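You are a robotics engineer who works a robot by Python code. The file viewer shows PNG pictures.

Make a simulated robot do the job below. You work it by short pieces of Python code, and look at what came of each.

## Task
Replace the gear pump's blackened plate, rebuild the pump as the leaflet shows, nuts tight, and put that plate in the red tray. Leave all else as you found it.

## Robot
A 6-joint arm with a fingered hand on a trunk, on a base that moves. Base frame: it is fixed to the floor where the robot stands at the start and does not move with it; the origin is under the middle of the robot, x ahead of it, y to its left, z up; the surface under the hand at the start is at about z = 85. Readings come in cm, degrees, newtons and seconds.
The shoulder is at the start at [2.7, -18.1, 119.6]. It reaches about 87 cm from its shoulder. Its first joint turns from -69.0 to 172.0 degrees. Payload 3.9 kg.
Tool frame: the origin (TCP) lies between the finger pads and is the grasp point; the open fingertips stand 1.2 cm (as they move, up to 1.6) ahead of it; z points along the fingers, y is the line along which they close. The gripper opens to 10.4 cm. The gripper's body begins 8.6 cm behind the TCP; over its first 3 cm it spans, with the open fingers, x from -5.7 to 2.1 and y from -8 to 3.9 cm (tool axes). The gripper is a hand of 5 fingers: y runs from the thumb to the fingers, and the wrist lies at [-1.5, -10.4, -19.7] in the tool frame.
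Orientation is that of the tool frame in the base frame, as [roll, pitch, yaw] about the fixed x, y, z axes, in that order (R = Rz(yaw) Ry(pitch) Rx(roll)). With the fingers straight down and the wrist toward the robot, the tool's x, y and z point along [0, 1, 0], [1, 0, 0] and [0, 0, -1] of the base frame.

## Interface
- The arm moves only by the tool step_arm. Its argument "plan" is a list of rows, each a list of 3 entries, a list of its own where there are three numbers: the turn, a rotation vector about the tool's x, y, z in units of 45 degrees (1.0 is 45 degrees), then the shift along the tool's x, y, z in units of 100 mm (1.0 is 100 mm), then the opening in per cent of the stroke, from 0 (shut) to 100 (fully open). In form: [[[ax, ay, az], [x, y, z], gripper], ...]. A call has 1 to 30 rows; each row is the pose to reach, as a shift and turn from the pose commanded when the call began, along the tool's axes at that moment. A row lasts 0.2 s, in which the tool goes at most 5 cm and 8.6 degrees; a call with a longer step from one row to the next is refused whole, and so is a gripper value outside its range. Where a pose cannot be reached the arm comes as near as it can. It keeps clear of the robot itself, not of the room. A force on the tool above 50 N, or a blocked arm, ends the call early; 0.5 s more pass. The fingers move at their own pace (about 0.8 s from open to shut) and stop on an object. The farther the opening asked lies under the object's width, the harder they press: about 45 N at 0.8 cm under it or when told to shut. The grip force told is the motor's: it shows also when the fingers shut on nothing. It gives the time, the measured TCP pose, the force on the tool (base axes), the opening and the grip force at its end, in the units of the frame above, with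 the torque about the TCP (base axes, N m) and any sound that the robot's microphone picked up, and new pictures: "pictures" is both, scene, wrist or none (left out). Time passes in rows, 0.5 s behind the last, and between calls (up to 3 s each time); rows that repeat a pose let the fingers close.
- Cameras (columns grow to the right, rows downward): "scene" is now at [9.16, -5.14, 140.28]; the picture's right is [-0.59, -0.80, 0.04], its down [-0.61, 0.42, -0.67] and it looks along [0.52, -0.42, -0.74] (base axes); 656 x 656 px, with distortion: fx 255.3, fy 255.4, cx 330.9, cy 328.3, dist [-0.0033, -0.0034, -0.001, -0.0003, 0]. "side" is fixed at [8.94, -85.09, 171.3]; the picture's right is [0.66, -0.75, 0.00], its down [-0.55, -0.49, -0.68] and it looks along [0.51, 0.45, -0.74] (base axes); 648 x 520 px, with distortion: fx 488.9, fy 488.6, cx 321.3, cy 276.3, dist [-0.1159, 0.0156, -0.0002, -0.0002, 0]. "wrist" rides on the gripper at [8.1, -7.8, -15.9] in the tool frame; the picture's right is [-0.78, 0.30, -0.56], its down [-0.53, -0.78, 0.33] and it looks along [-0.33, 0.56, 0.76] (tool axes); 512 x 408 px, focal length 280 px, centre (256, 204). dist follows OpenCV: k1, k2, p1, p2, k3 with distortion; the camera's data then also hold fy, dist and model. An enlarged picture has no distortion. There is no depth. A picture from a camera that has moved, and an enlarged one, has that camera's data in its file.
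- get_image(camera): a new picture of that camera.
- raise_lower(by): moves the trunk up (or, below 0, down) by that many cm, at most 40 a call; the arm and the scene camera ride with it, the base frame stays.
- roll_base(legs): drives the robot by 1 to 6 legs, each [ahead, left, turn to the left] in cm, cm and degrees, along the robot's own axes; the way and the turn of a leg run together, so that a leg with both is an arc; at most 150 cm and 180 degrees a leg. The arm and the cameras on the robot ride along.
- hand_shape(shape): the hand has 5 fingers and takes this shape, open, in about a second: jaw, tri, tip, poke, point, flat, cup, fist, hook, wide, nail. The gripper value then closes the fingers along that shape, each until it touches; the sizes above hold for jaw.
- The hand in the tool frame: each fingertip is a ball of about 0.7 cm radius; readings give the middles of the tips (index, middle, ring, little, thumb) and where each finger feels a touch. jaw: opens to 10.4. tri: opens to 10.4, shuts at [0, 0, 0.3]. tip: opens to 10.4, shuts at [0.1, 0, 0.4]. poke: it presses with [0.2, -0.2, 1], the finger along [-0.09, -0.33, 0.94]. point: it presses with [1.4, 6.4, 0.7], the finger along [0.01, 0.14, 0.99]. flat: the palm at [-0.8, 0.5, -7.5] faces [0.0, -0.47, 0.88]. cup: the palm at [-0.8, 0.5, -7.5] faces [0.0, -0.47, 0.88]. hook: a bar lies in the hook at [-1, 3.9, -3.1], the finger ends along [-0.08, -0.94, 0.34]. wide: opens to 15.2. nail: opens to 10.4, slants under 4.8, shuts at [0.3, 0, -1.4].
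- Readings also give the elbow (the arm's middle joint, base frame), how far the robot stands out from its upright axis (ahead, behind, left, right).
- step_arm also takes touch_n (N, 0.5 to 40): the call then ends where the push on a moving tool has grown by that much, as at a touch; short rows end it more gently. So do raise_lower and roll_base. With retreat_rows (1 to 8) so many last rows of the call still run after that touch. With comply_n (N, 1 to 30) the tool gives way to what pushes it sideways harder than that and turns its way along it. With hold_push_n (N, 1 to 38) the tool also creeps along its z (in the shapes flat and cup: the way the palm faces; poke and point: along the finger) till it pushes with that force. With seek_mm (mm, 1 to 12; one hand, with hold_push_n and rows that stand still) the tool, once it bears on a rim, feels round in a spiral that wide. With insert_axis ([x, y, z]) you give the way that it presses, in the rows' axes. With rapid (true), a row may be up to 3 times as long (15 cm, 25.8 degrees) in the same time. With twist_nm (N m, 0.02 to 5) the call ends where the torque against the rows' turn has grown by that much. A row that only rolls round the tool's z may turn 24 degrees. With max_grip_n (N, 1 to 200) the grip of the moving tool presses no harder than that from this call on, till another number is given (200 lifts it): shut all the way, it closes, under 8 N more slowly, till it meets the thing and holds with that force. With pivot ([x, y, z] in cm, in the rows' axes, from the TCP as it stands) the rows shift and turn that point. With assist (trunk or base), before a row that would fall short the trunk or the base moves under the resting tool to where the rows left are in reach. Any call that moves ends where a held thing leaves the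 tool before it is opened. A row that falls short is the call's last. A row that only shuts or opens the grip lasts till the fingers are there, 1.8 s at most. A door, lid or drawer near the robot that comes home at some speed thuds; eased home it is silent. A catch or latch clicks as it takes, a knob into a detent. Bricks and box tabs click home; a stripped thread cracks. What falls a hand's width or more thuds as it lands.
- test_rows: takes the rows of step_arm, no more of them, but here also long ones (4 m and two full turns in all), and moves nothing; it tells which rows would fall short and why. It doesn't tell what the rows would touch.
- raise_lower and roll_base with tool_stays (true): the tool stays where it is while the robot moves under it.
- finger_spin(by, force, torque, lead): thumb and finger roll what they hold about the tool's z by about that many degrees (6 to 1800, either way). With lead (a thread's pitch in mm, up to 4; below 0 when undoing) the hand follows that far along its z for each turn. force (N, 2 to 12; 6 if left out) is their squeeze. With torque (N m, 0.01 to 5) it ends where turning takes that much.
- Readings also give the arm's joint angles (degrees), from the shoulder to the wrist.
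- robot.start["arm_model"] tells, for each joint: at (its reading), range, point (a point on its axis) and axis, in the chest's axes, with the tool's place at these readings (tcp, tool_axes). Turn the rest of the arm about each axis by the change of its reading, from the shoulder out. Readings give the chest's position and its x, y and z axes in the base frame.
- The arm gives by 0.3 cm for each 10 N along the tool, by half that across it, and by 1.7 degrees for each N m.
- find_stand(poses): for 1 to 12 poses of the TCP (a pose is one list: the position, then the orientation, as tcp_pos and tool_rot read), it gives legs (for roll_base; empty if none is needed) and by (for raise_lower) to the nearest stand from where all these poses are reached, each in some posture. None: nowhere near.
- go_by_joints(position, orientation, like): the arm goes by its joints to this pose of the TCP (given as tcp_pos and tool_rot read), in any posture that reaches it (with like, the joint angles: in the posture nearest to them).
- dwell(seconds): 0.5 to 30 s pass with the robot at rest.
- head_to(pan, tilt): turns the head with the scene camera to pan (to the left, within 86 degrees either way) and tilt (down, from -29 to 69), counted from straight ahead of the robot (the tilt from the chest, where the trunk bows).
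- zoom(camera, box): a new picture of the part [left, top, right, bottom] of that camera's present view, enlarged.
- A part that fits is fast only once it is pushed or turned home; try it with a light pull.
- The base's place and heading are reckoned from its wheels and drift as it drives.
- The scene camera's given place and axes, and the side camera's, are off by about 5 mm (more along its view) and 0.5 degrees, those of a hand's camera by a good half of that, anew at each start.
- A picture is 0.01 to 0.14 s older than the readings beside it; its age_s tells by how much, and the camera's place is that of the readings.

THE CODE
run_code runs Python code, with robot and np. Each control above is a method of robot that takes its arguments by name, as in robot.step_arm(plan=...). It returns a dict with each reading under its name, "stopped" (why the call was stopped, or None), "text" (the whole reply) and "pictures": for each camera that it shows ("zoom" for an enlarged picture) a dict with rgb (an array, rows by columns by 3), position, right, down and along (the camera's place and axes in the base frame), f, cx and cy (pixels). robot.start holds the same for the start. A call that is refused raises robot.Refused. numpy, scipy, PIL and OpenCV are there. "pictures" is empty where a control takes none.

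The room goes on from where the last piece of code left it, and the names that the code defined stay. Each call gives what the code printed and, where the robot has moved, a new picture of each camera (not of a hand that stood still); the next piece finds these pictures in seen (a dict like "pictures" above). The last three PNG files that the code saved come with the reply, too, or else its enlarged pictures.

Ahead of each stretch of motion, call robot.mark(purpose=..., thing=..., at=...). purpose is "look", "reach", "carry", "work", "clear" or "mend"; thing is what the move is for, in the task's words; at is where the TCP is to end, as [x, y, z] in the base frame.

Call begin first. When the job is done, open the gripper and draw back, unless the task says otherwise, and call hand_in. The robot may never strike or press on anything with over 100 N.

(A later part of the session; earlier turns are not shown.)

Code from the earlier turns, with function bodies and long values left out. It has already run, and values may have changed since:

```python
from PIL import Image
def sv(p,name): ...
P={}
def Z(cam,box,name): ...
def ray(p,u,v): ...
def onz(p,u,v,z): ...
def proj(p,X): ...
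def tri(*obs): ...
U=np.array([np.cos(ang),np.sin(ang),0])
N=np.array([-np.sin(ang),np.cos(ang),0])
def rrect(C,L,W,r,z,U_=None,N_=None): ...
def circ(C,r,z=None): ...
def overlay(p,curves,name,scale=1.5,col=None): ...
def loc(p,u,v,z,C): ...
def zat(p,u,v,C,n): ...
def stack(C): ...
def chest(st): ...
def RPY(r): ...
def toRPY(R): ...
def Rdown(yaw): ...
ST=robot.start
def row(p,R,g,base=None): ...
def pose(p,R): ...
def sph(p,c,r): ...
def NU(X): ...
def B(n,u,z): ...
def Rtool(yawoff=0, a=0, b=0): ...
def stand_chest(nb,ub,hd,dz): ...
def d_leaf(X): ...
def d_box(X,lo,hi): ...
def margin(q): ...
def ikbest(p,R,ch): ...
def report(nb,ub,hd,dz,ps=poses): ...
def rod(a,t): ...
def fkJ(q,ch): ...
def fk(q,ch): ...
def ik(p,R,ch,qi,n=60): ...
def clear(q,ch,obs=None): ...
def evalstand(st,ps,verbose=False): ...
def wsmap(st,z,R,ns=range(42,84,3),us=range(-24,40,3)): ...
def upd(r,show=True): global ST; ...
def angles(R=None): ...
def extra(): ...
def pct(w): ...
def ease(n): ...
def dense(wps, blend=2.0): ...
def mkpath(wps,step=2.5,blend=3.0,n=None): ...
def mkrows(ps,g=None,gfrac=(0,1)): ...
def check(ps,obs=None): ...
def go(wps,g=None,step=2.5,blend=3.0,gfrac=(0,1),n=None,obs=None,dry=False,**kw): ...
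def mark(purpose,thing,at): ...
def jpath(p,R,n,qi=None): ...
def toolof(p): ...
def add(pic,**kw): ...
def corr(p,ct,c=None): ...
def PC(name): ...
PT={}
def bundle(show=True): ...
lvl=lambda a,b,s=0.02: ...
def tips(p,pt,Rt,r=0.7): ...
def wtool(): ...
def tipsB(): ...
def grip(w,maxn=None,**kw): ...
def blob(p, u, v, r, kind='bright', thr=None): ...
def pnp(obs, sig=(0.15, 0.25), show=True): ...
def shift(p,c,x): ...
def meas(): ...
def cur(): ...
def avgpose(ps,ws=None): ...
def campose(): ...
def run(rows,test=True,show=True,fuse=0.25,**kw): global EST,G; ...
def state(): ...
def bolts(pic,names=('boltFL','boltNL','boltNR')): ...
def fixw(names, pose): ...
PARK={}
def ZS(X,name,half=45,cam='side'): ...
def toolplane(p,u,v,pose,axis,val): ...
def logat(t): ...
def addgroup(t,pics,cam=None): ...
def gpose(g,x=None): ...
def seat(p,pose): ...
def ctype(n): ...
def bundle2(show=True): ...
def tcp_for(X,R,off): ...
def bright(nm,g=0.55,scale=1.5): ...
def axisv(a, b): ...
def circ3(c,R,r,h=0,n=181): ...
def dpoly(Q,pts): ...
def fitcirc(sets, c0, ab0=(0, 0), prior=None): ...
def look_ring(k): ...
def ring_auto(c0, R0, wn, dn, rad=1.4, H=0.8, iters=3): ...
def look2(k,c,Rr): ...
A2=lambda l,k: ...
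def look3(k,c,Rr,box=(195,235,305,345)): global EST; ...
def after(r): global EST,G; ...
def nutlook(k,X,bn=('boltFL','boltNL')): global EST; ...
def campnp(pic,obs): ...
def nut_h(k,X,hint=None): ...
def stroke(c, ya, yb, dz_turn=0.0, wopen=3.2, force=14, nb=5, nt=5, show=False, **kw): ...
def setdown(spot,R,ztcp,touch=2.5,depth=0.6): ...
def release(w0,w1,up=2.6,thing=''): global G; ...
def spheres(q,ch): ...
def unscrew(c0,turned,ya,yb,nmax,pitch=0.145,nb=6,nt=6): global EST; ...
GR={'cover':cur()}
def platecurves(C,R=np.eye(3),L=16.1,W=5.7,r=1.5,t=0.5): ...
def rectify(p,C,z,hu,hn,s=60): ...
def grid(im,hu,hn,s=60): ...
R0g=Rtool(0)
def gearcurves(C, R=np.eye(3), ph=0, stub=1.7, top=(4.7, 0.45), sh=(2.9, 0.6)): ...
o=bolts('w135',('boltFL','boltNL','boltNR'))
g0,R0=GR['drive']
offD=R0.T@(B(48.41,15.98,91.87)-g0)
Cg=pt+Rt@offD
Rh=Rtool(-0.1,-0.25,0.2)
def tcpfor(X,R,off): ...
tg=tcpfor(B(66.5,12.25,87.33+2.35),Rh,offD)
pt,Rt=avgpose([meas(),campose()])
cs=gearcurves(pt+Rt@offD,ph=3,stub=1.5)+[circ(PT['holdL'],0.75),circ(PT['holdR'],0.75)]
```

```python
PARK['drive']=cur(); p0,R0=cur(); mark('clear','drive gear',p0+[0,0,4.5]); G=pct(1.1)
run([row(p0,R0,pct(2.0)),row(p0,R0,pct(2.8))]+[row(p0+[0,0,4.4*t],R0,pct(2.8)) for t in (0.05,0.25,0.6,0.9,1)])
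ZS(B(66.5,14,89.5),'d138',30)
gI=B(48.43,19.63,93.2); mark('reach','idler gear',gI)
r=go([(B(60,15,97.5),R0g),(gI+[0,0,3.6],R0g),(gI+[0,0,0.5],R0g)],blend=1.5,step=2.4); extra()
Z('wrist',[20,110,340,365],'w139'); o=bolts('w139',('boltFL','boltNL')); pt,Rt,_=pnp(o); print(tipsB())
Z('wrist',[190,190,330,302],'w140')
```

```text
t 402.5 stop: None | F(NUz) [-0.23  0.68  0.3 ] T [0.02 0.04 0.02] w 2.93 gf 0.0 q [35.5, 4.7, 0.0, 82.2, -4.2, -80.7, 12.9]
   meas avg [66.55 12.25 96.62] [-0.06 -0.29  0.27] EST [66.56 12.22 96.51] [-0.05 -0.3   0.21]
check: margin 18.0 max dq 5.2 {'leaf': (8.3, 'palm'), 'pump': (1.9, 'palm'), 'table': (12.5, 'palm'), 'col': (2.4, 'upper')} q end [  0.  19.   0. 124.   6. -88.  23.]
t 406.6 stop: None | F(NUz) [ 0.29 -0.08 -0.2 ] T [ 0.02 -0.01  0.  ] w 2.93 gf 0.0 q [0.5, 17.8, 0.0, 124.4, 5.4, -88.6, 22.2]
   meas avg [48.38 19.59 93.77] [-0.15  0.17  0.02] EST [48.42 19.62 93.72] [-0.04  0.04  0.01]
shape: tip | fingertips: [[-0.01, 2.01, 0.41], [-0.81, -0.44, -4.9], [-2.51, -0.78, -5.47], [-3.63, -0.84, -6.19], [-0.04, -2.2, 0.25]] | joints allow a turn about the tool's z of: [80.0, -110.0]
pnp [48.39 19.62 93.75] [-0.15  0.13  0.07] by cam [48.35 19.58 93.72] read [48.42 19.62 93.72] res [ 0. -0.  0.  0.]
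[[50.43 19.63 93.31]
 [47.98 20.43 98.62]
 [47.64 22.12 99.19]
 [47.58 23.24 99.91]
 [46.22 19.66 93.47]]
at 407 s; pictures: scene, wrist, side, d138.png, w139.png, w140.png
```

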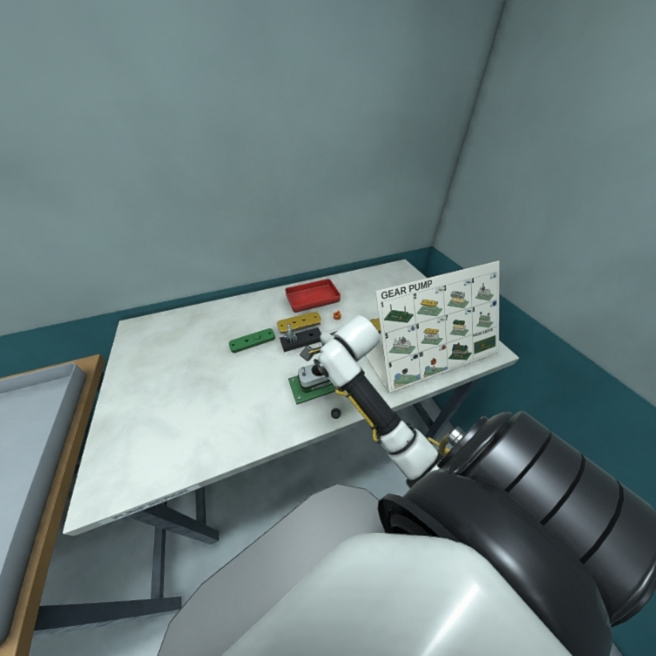

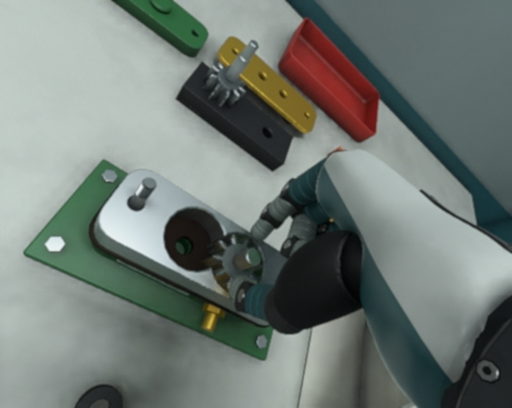

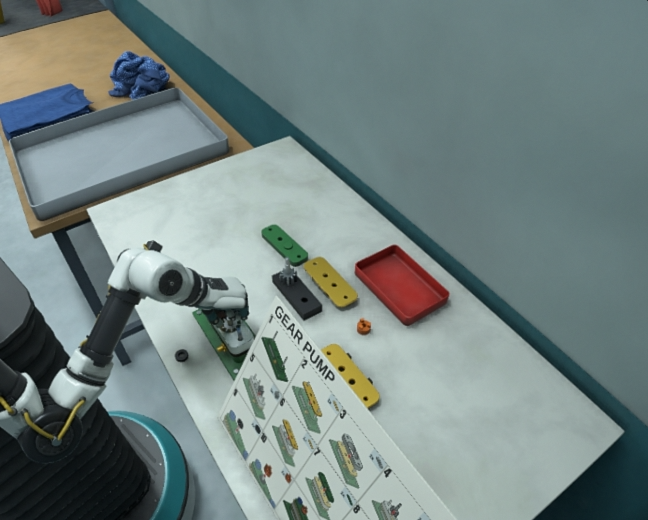

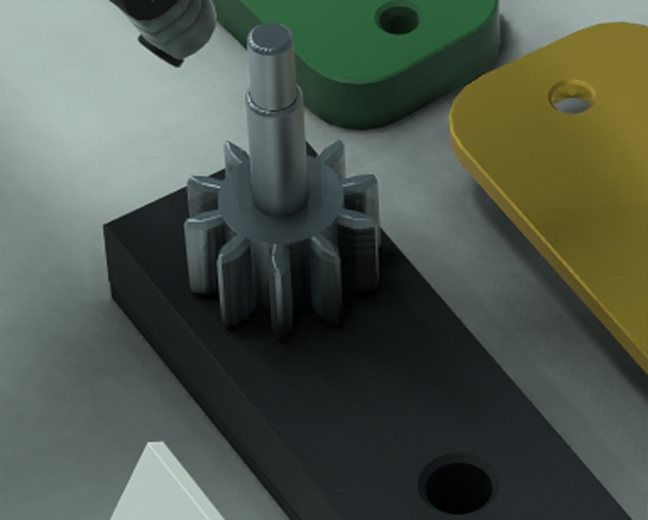

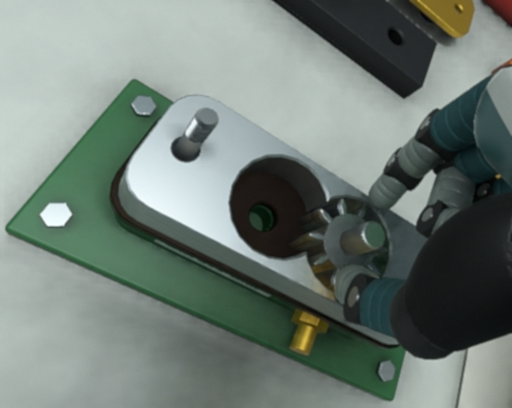

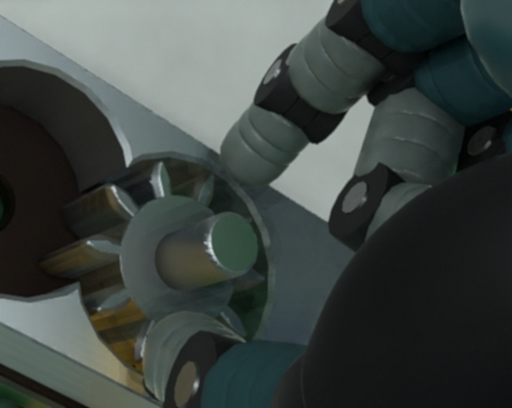

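```python
fixw(['w140'],(pt,Rt)); Xi=onz(PC('w140'),234,244,93.62); print(NU(Xi))
EST=(pt,avgpose([(pt,Rt),cur()])[1]); gI=Xi*[1,1,0]*0.5+B(48.43,19.57,0)*0.5+0.06*U+[0,0,93.2]
r=run([row(pt*0.4+gI*0.6,R0g,pct(2.4)),row(gI,R0g,pct(2.0)),row(gI,R0g,0)],max_grip_n=17); extra(); print(tipsB())
Z('wrist',[20,110,340,365],'w141'); o=bolts('w141',('boltFL','boltNL')); pt,Rt,_=pnp(o); EST=(pt,avgpose([(pt,Rt),cur()])[1])
GR['idler']=cur(); Z('wrist',[190,190,330,302],'w142')
mark('carry','idler gear',B(66.47,19.2,91))
p0,R0=cur()
r=run([row(p0+[0,0,z],R0,0) for z in (0.15,0.5,1.0,1.5,1.8)],touch_n=8); extra()
Z('wrist',[190,190,330,302],'w143')
```

```text
[48.46 19.69 93.62]
t 408.2 stop: None | F(NUz) [ 0.19 -0.46  0.4 ] T [ 0.02 -0.03 -0.02] w 1.59 gf 8.3 q [0.0, 18.2, 0.0, 123.8, 5.9, -87.3, 22.0]
   meas avg [48.42 19.56 93.28] [ 0.41  0.13 -0.  ] EST [48.44 19.66 93.22] [ 0.1   0.03 -0.  ]
shape: tip | fingertips: [[0.28, 0.81, 0.16], [-0.75, -0.38, -5.58], [-2.44, -0.65, -6.3], [-3.61, -0.84, -6.66], [-0.04, -0.77, 0.12]] | touch: [[0.17, 0.66, 0.05], -, -, -, [0.05, -0.59, 0.17]] | joints allow a turn about the tool's z of: [80.0, -110.0]
[[49.25 19.38 93.06]
 [48.06 20.4  98.8 ]
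 [47.79 22.09 99.52]
 [47.61 23.26 99.88]
 [47.67 19.7  93.1 ]]
pnp [48.45 19.67 93.27] [0.4  0.22 0.  ] by cam [48.42 19.54 93.3 ] read [48.44 19.66 93.22] res [-0.  0.  0.  0.]
t 409.9 stop: stopped in row 5: the held thing left the tool; the commanded pose is now the measured one | F(NUz) [-0.07  0.53 -0.3 ] T [0.   0.01 0.02] w 0.5 gf 9.1 q [1.4, 19.4, 0.0, 125.6, 7.1, -90.5, 22.7]
   meas avg [48.49 19.69 94.91] [0.36 0.06 0.03] EST [48.49 19.69 94.91] [0.36 0.06 0.03]
shape: tip | fingertips: [[0.08, 0.9, 0.3], [-0.86, -0.25, -4.8], [-2.54, -0.66, -5.71], [-3.63, -0.87, -6.3], [0.11, -0.3, 0.21]] | joints allow a turn about the tool's z of: [80.0, -110.0] | stopped in row 5: the held thing left the tool; the commanded pose is now the measured one
at 410 s; pictures: scene, wrist, side, w141.png, w142.png, w143.png
```

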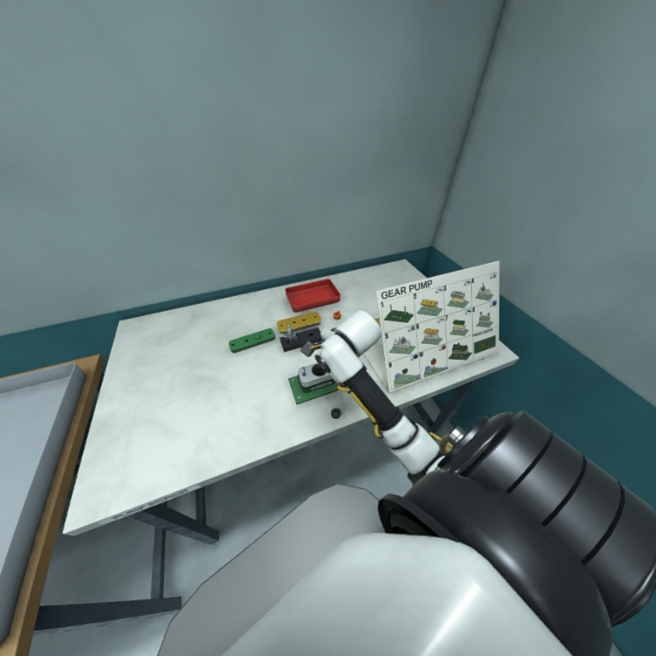

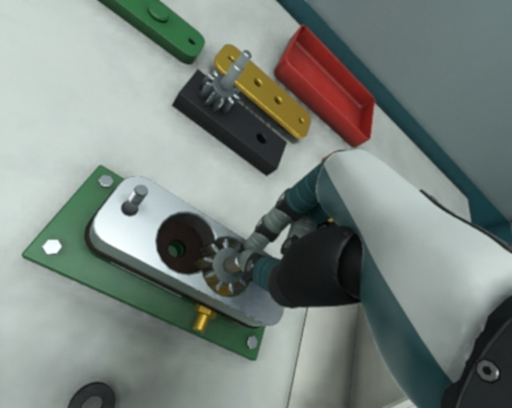

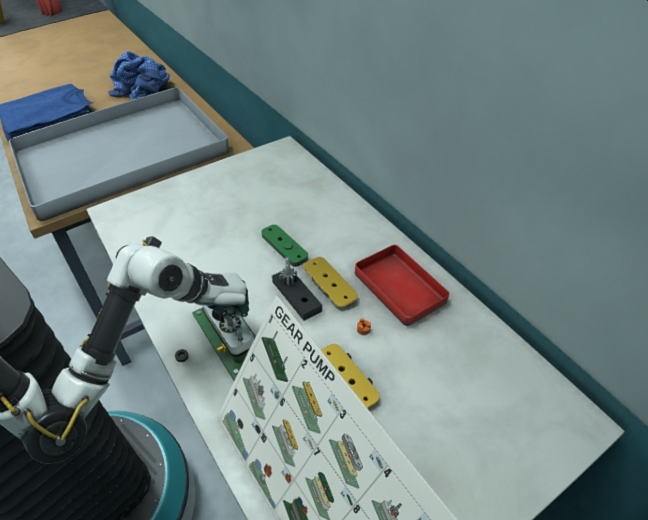

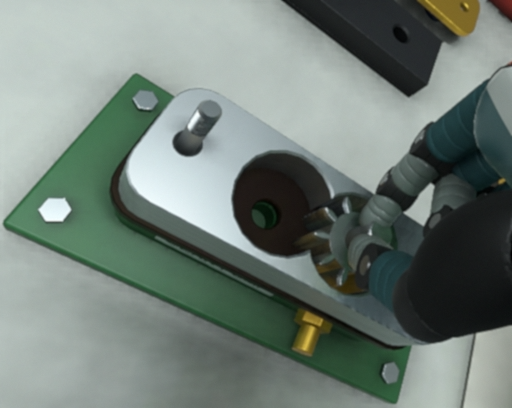

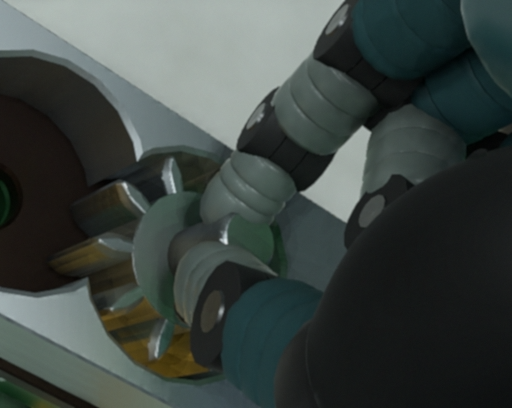

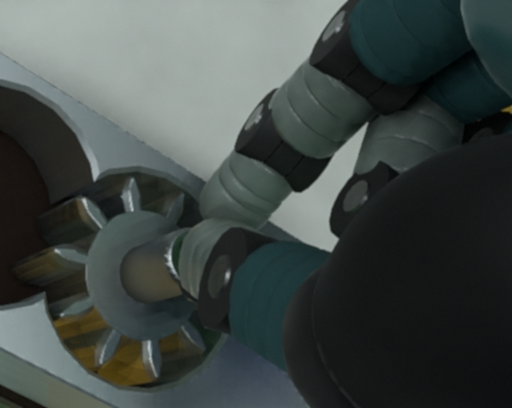

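```python
Z('wrist',[20,110,340,365],'w144'); o=bolts('w144',('boltFL','boltNL')); pt,Rt,_=pnp(o); EST=(pt,avgpose([(pt,Rt),cur()])[1])
ZS(B(48.4,19.6,92.5),'d144',22)
gI=B(48.44,19.66,93.0); mark('mend','idler gear',gI)
r=run([row(pt,R0g,pct(2.6))]+[row(pt+(gI-pt)*t,R0g,pct(2.6)) for t in (0.15,0.5,0.85,1)]); extra()
Z('wrist',[20,110,340,365],'w145'); o=bolts('w145',('boltFL','boltNL')); pt,Rt,_=pnp(o); EST=(pt,avgpose([(pt,Rt),cur()])[1])
Z('wrist',[190,190,330,302],'w146'); fixw(['w146'],(pt,Rt)); print(tipsB())
overlay(PC('w146'),gearcurves(B(48.43,19.57,91.87),ph=17,top=(1.75,0.6),sh=None,stub=1.5),'o2.png',1.6,col=(255,0,0))
```

```text
pnp [48.48 19.78 94.95] [0.3  0.11 0.08] by cam [48.44 19.61 94.97] read [48.49 19.69 94.91] res [-0. -0.  0.  0.]
t 411.5 stop: None | F(NUz) [-0.04 -0.92  2.3 ] T [ 0.02 -0.01 -0.01] w 2.56 gf 0.1 q [0.0, 17.7, 0.0, 123.4, 5.2, -87.2, 22.2]
   meas avg [48.43 19.56 93.04] [-0.09  0.02 -0.01] EST [48.44 19.63 93.01] [-0.02  0.01 -0.  ]
shape: tip | fingertips: [[-0.02, 2.06, 0.42], [-0.91, -0.41, -4.66], [-2.45, -0.73, -5.52], [-3.64, -0.83, -6.23], [0.09, -2.11, 0.38]] | touch: [-, -, -, -, [0.35, -2.36, 1.23]] | joints allow a turn about the tool's z of: [80.0, -110.0]
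pnp [48.49 19.61 93.  ] [-0.09  0.08 -0.01] by cam [48.5  19.49 93.  ] read [48.44 19.63 93.01] res [ 0. -0.  0.  0.]
[[50.55 19.63 92.58]
 [48.08 20.52 97.66]
 [47.76 22.05 98.53]
 [47.66 23.24 99.24]
 [46.38 19.52 92.62]]
at 412 s; pictures: scene, wrist, side, w145.png, w146.png, o2.png
```

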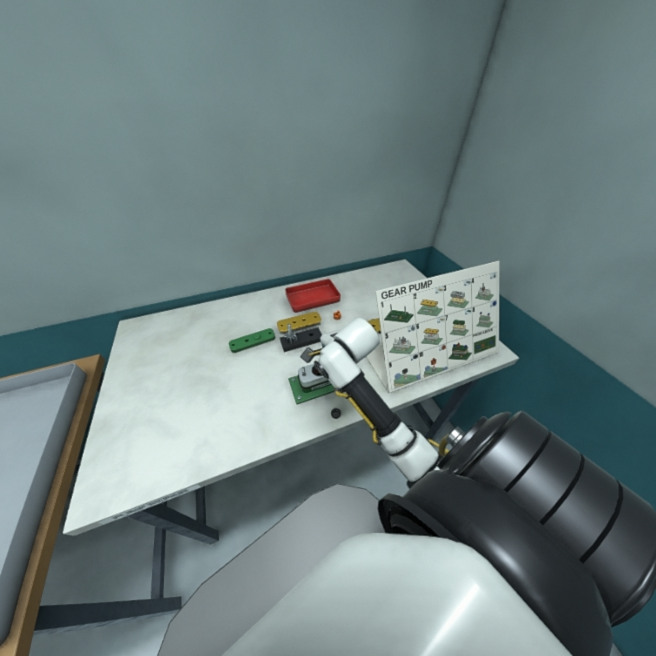

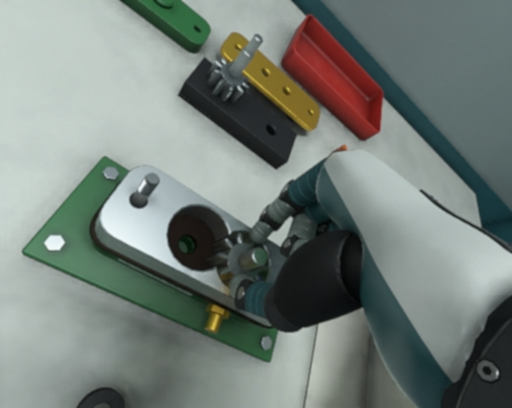

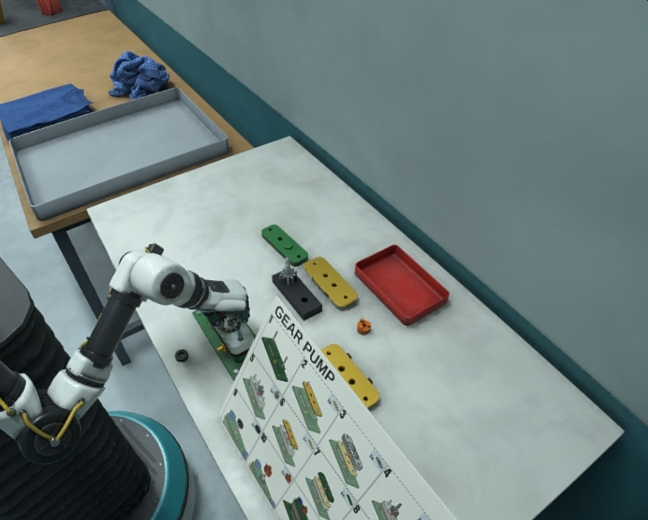

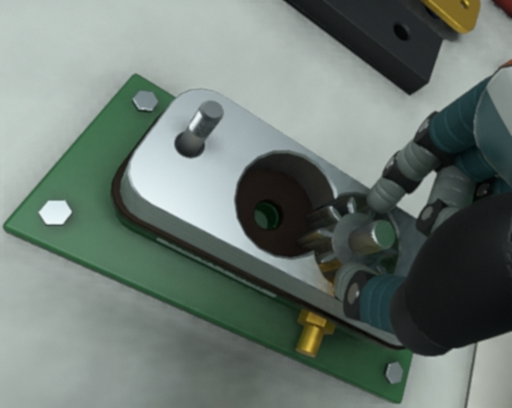

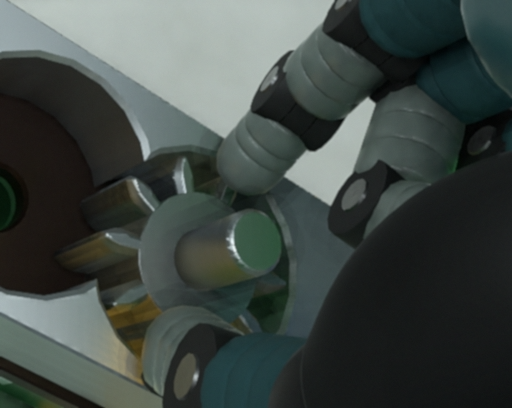

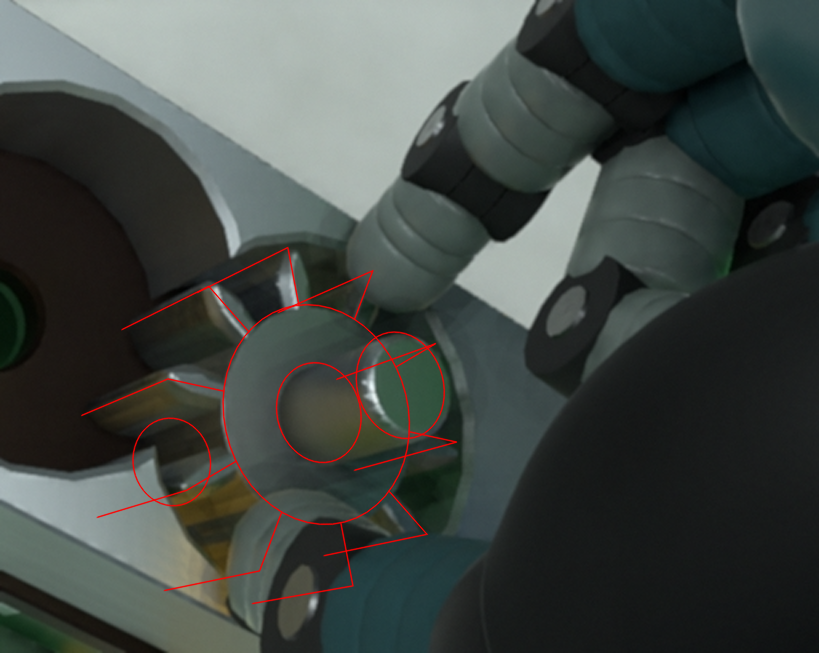

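```python
gI=B(48.47,19.64,93.07)
r=run([row(gI,R0g,pct(2.6)),row(gI,R0g,0)],max_grip_n=20); extra(); print(tipsB())
Z('wrist',[190,190,330,302],'w147')
```

```text
t 413.2 stop: None | F(NUz) [  0.33 -11.26   0.6 ] T [-0.16 -0.06 -0.02] w 0.69 gf 0.0 q [-0.1, 17.5, 0.0, 123.7, 5.5, -87.0, 22.3]
   meas avg [48.42 19.14 93.15] [ 0.04 -0.4   0.13] EST [48.47 19.64 93.07] [-0. -0. -0.]
shape: tip | fingertips: [[0.4, 0.15, 0.13], [-0.75, -0.29, -5.19], [-2.54, -0.74, -6.11], [-3.59, -0.83, -6.7], [0.05, -0.39, 0.07]] | joints allow a turn about the tool's z of: [80.0, -110.0]
[[48.62 19.24 92.94]
 [48.18 20.39 98.26]
 [47.73 22.18 99.18]
 [47.64 23.23 99.77]
 [48.08 19.59 93.  ]]
at 413 s; pictures: scene, wrist, side, w147.png
```

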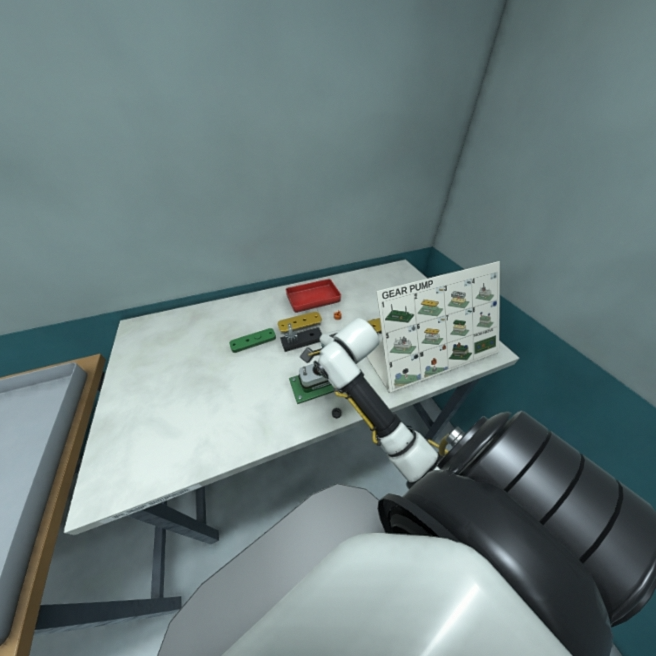

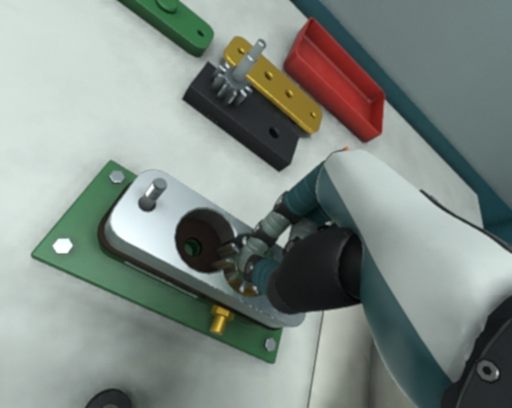

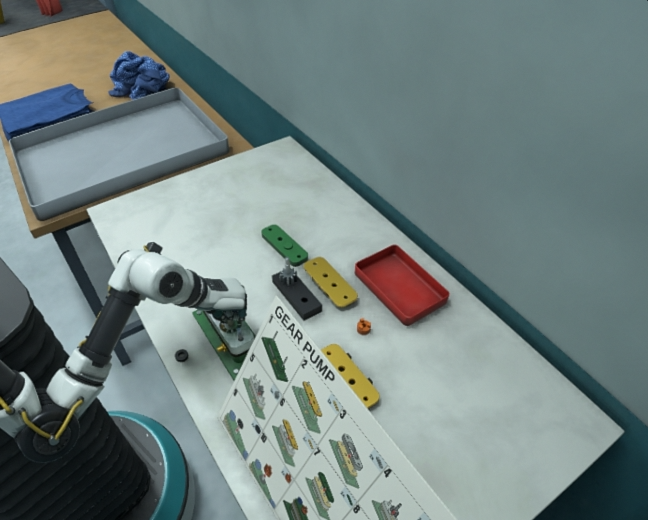

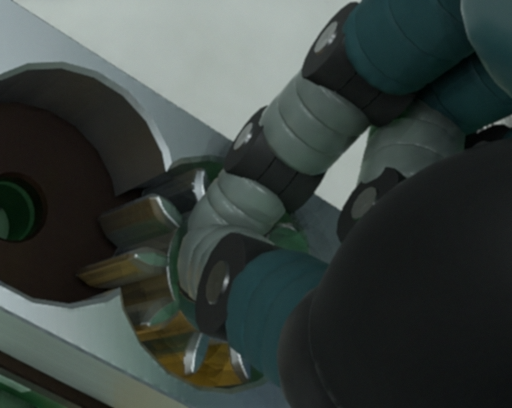

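```python
ZS(B(48.4,19.6,93.5),'d148',20); Z('wrist',[20,110,340,365],'w148'); o=bolts('w148',('boltFL','boltNL')); pt,Rt,_=pnp(o)
Z('wrist',[210,215,300,287],'w149'); fixw(['w149'],(pt,Rt))
cs=gearcurves(B(48.43,19.57,91.87),ph=17,top=(1.75,0.6),sh=None,stub=1.5)[:3]
overlay(PC('w149'),cs+tips(PC('w149'),pt,Rt),'o2.png',1.6); overlay(PC('d148'),cs+tips(PC('d148'),pt,Rt),'o1.png',1.5)
print(ST['text']); Image.fromarray(P['d144']['rgb']).save('o3.png')
```

```text
pnp [48.42 19.17 93.11] [ 0.05 -0.35  0.11] by cam [48.52 19.13 93.16] read [48.47 19.64 93.07] res [ 0.  0. -0. -0.]
t: 413.2
tcp_pos: [41.81, -30.9, 93.14]
tool_rot: [179.9, -0.4, 75.2]
ft_force: [3.2, 10.8, 0.6]
torque: [-0.14, 0.1, -0.02]
grip_width: 0.69
grip_force: 0.0
shape: tip
fingertips: [[0.4, 0.15, 0.13], [-0.75, -0.29, -5.19], [-2.54, -0.74, -6.11], [-3.59, -0.83, -6.7], [0.05, -0.39, 0.07]]
joint angles: [-0.1, 17.5, 0.0, 123.7, 5.5, -87.0, 22.3]
elbow: [3.99, -28.36, 98.3]
joints allow a turn about the tool's z of: [80.0, -110.0]
trunk travel left (down, up): [-40.1, 5.7]
robot x, y, heading: [-0.37, -0.13, -0.2]
stands out: [46.1, 28.4, 28.4, 37.6]
chest position: [-2.72, -0.09, 129.81]
chest axes: [[1.0, 0.0006, -0.0099], [-0.0006, 1.0, 0.0004], [0.0099, -0.0004, 1.0]]
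head pan, tilt: [-36.5, 44.5]
at 413 s; pictures: o2.png, o1.png, o3.png
```

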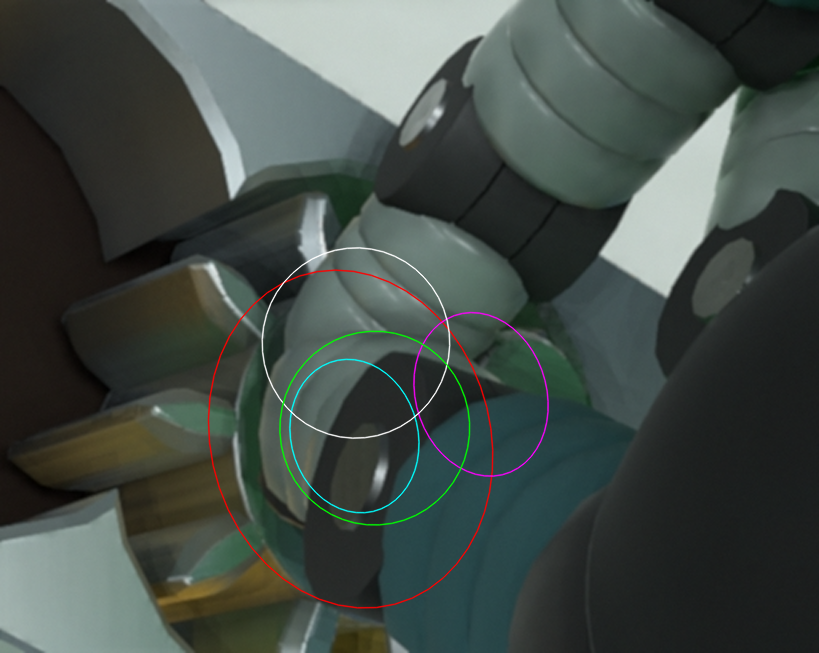

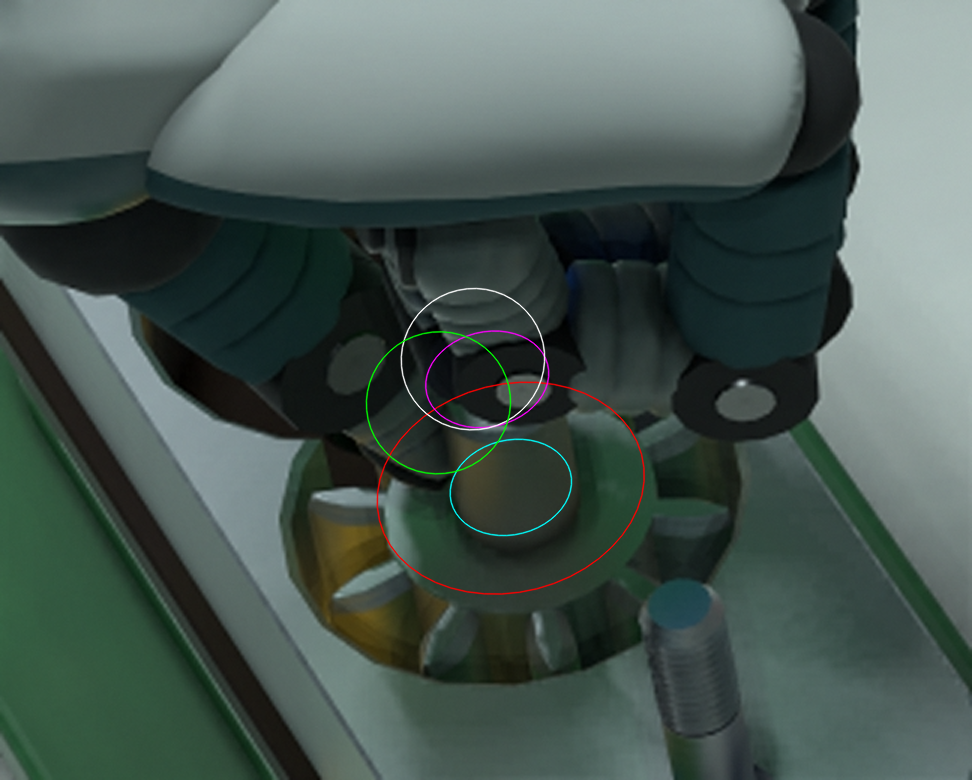

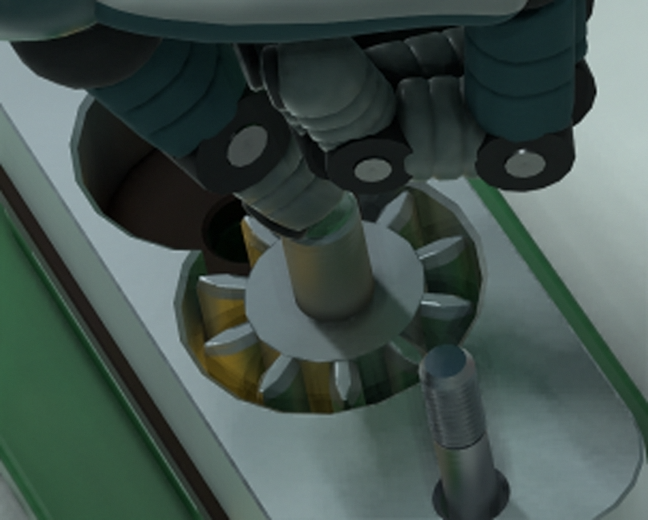

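```python
p0,R0=cur()
r=run([row(p0,R0,pct(1.8))]); extra()
Z('wrist',[20,110,340,365],'w150'); o=bolts('w150',('boltFL','boltNL')); pt,Rt,_=pnp(o); EST=(pt,avgpose([(pt,Rt),cur()])[1])
Z('wrist',[210,215,300,287],'w151'); fixw(['w151'],(pt,Rt)); ZS(B(48.4,19.6,93.5),'d151',20); print(tipsB())
cs=gearcurves(B(48.43,19.57,91.87),ph=17,top=(1.75,0.6),sh=None,stub=1.5)[:3]
overlay(PC('w151'),cs+tips(PC('w151'),pt,Rt),'o2.png',1.6); overlay(PC('d151'),cs+tips(PC('d151'),pt,Rt),'o1.png',1.5)
```

```text
t 415.5 stop: None | F(NUz) [-0.69  0.91  0.2 ] T [ 0.02 -0.01  0.01] w 1.93 gf 0.1 q [0.2, 16.9, 0.0, 123.6, 5.2, -87.2, 22.0]
   meas avg [48.46 19.13 93.08] [ 0.04 -0.71  0.11] EST [48.47 19.64 93.07] [-0. -0. -0.]
mean force: [0.06, 1.83, 0.66] | shape: tip | fingertips: [[0.15, 1.61, 0.45], [-0.83, -0.39, -4.68], [-2.52, -0.71, -5.49], [-3.66, -0.9, -6.15], [-0.04, -1.69, 0.38]] | joints allow a turn about the tool's z of: [80.0, -110.0]
pnp [48.51 19.16 93.06] [ 0.05 -0.82  0.12] by cam [48.54 19.1  93.03] read [48.47 19.64 93.07] res [ 0. -0. -0.  0.]
[[50.12 19.   92.61]
 [48.11 20.02 97.73]
 [47.79 21.72 98.53]
 [47.6  22.86 99.18]
 [46.82 19.2  92.68]]
at 416 s; pictures: scene, wrist, side, d151.png, o2.png, o1.png
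```

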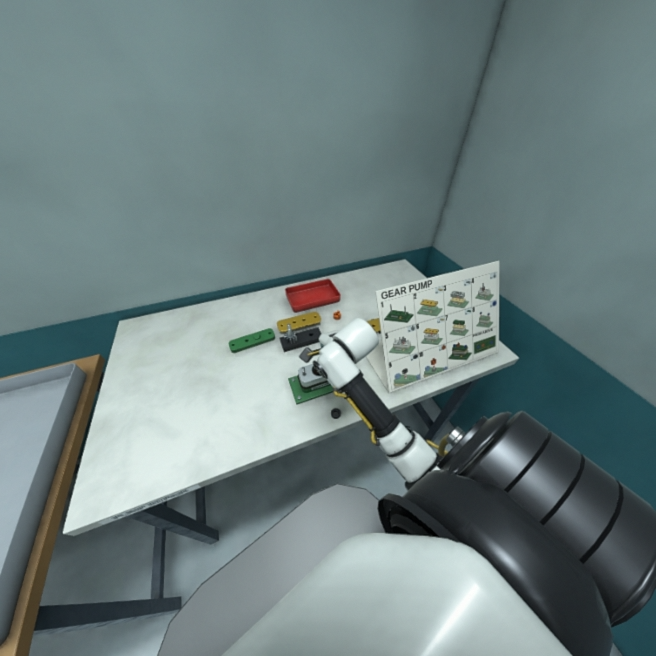

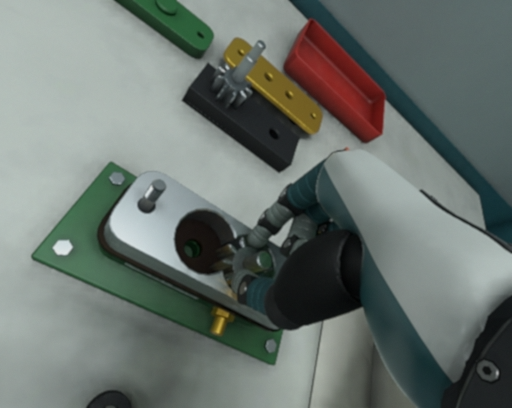

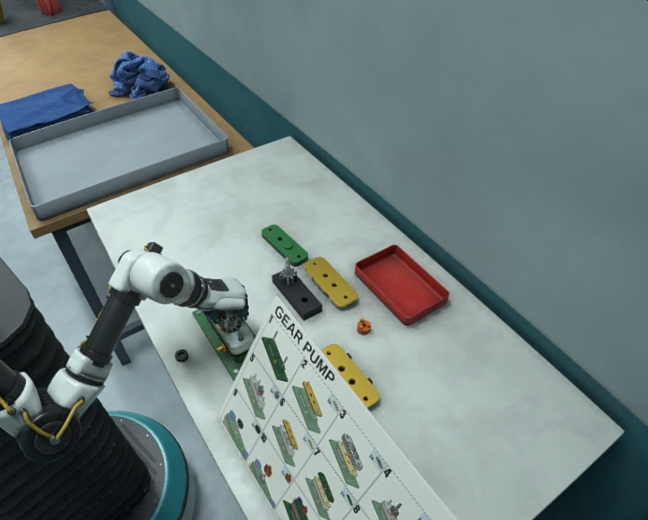

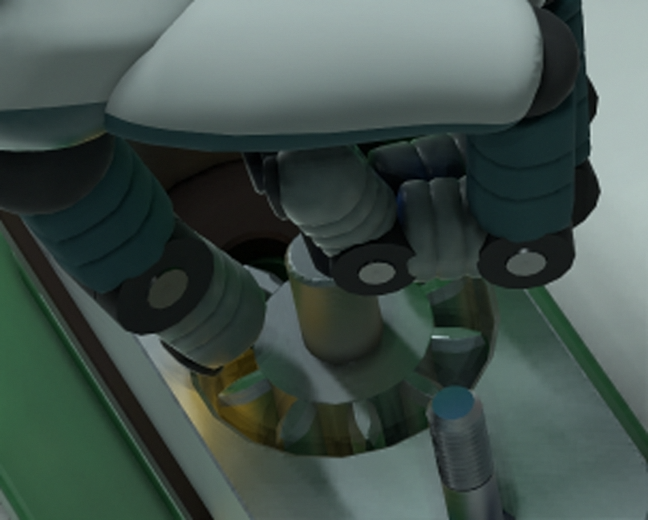

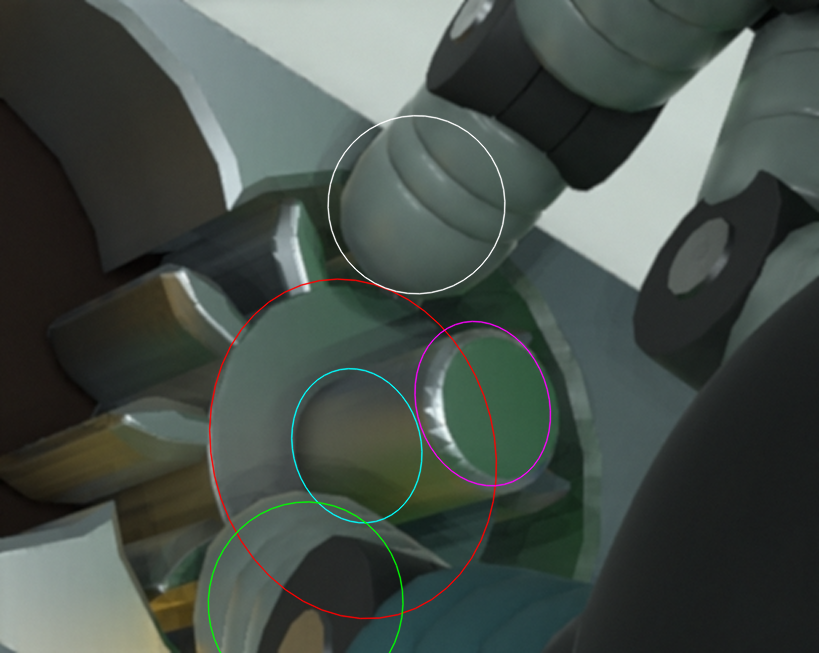

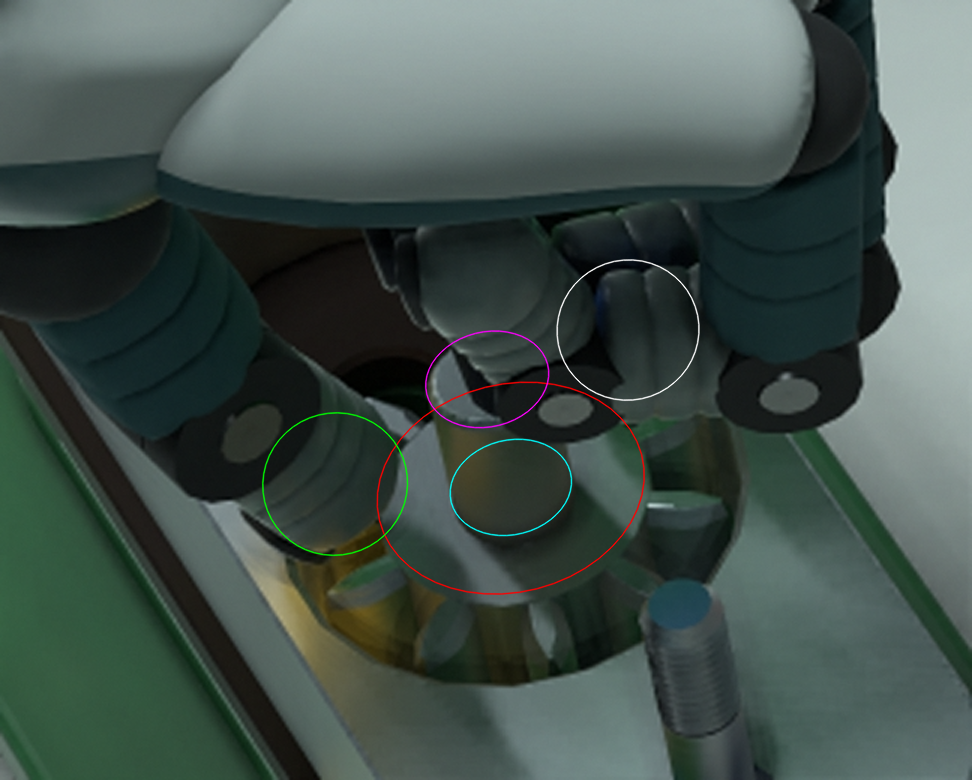

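```python
gI=B(48.45,19.76,93.08)
r=run([row(pt*0.3+gI*0.7,R0g,pct(1.8)),row(gI,R0g,pct(1.8))])
Z('wrist',[20,110,340,365],'w152'); o=bolts('w152',('boltFL','boltNL')); pt,Rt,_=pnp(o); EST=(pt,avgpose([(pt,Rt),cur()])[1]); print(tipsB())
if abs(NU(pt)[1]-19.76)<0.09:
    r=run([row(pt,cur()[1],0)],max_grip_n=6); extra(); print(tipsB())
    Z('wrist',[20,110,340,365],'w153'); o=bolts('w153',('boltFL','boltNL')); pt,Rt,_=pnp(o)
Z('wrist',[210,215,300,287],'w154'); fixw(['w154'],(pt,Rt))
cs=gearcurves(B(48.42,19.65,91.87),ph=17,top=(1.75,0.6),sh=None,stub=1.5)[:3]
overlay(PC('w154'),cs+tips(PC('w154'),pt,Rt),'o2.png',1.6)
```

```text
t 416.3 stop: None | F(NUz) [ 0.37  0.21 -0.8 ] T [-0.02 -0.   -0.03] w 1.95 gf 0.0 q [-0.7, 19.9, 0.0, 123.7, 6.9, -86.9, 23.3]
   meas avg [48.38 20.4  93.08] [ 0.07  0.18 -0.3 ] EST [48.43 19.92 93.08] [ 0.02  0.04 -0.07]
pnp [48.4  20.37 93.03] [ 0.04  0.18 -0.2 ] by cam [48.42 20.33 93.05] read [48.43 19.92 93.08] res [-0. -0.  0.  0.]
[[50.01 20.22 92.57]
 [48.02 21.19 97.71]
 [47.7  22.88 98.52]
 [47.51 24.02 99.19]
 [46.71 20.41 92.65]]
at 416 s; pictures: scene, wrist, side, w152.png, w154.png, o2.png
```

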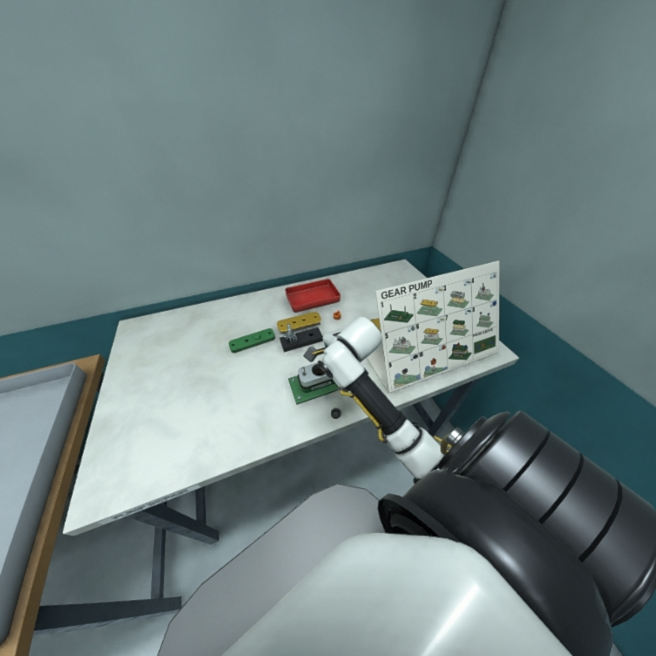

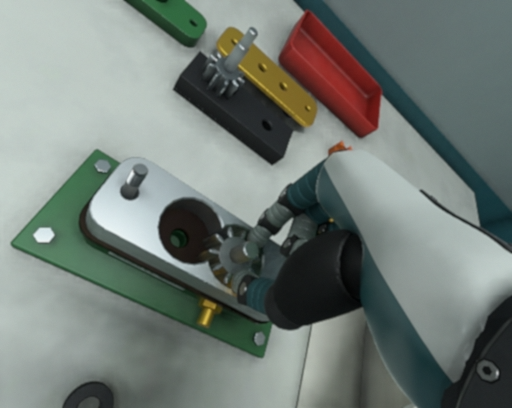

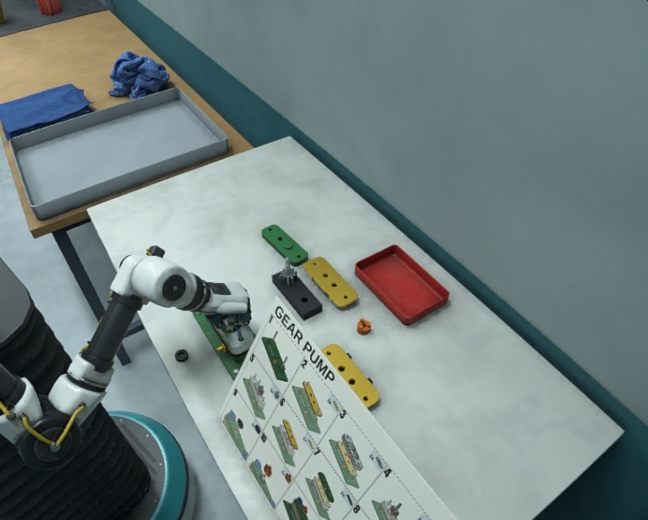

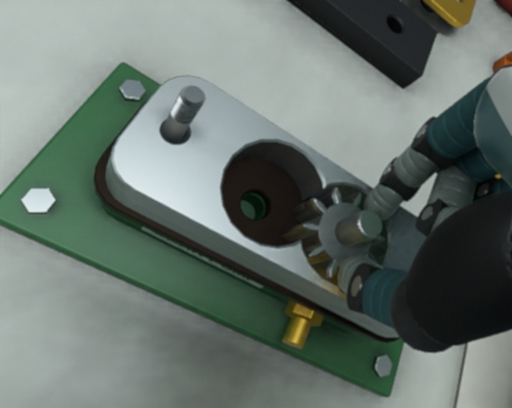

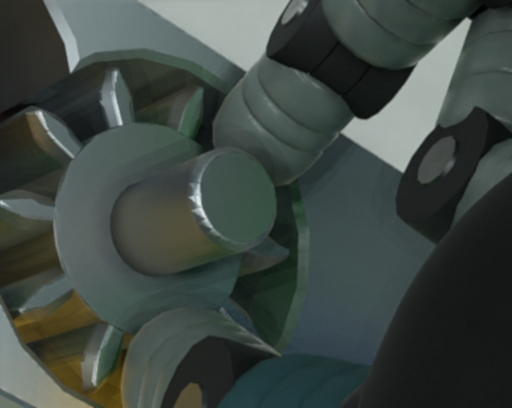

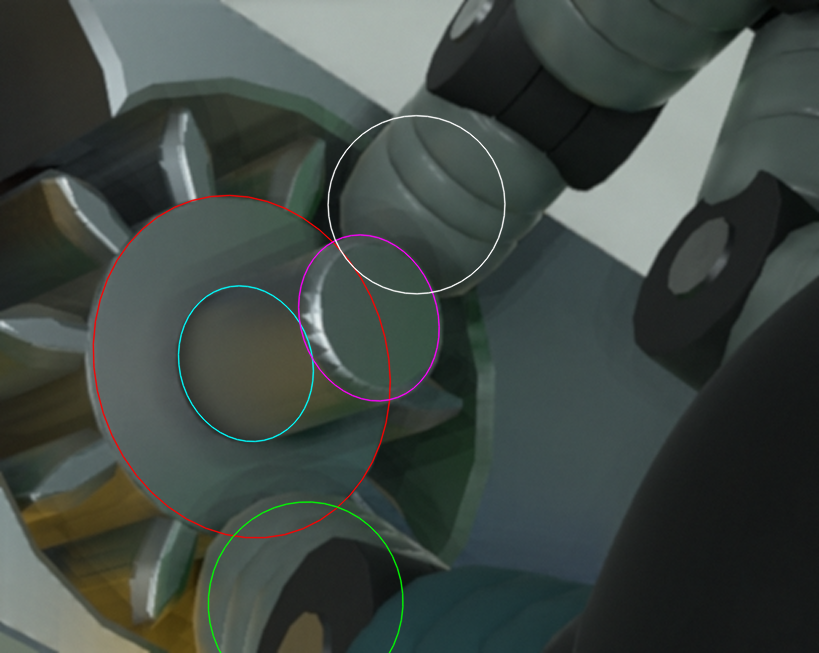

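```python
gI=B(48.44,19.74,93.08)
r=run([row(pt*0.3+gI*0.7,R0g,pct(1.8)),row(gI,R0g,pct(1.8))])
Z('wrist',[20,110,340,365],'w152'); o=bolts('w152',('boltFL','boltNL')); pt,Rt,_=pnp(o); print(tipsB())
if abs(NU(pt)[1]-19.76)<0.1:
    r=run([row(*cur(),0)],max_grip_n=6); extra(); print(tipsB())
    Z('wrist',[20,110,340,365],'w153'); o=bolts('w153',('boltFL','boltNL')); pt,Rt,_=pnp(o)
Z('wrist',[210,215,300,287],'w154'); fixw(['w154'],(pt,Rt))
cs=gearcurves(B(48.42,19.65,91.87),ph=17,top=(1.75,0.6),sh=None,stub=1.5)[:3]
overlay(PC('w154'),cs+tips(PC('w154'),pt,Rt),'o2.png',1.6)
```

```text
t 417.1 stop: None | F(NUz) [-0.24 -0.14  0.2 ] T [ 0.01 -0.    0.02] w 1.95 gf 0.1 q [-0.1, 17.6, 0.0, 123.6, 5.0, -87.1, 21.9]
   meas avg [48.52 19.64 93.07] [0.   0.29 0.22] EST [48.46 19.71 93.08] [0.   0.07 0.06]
pnp [48.48 19.7  93.07] [0.04 0.29 0.24] by cam [48.59 19.62 93.04] read [48.46 19.71 93.08] res [ 0.   -0.01 -0.    0.01]
[[50.07 19.56 92.63]
 [48.06 20.54 97.76]
 [47.74 22.23 98.57]
 [47.55 23.37 99.23]
 [46.77 19.75 92.69]]
t 418.5 stop: None | F(NUz) [ 0.06 -0.95  1.6 ] T [0.01 0.05 0.01] w 0.94 gf 5.9 q [-0.1, 17.5, 0.0, 123.6, 4.8, -87.1, 21.8]
   meas avg [48.5  19.59 93.03] [0.   0.29 0.21] EST [48.46 19.71 93.08] [0.   0.07 0.06]
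mean force: [0.38, 0.23, 0.12] | shape: tip | fingertips: [[0.05, 1.01, 0.32], [-0.79, -0.3, -5.19], [-2.43, -0.7, -6.01], [-3.46, -0.78, -6.6], [0.07, -1.2, 0.33]] | touch: [[0.1, 0.5, 0.45], -, -, -, [-0.04, -0.57, 0.32]] | joints allow a turn about the tool's z of: [80.0, -110.0]
[[49.47 19.66 92.76]
 [48.15 20.5  98.27]
 [47.75 22.14 99.09]
 [47.67 23.17 99.68]
 [47.26 19.64 92.75]]
pnp [48.46 19.65 93.02] [0.02 0.3  0.2 ] by cam [48.57 19.58 93.01] read [48.46 19.71 93.08] res [ 0.   -0.   -0.    0.01]
at 418 s; pictures: scene, wrist, side, w153.png, w154.png, o2.png
```

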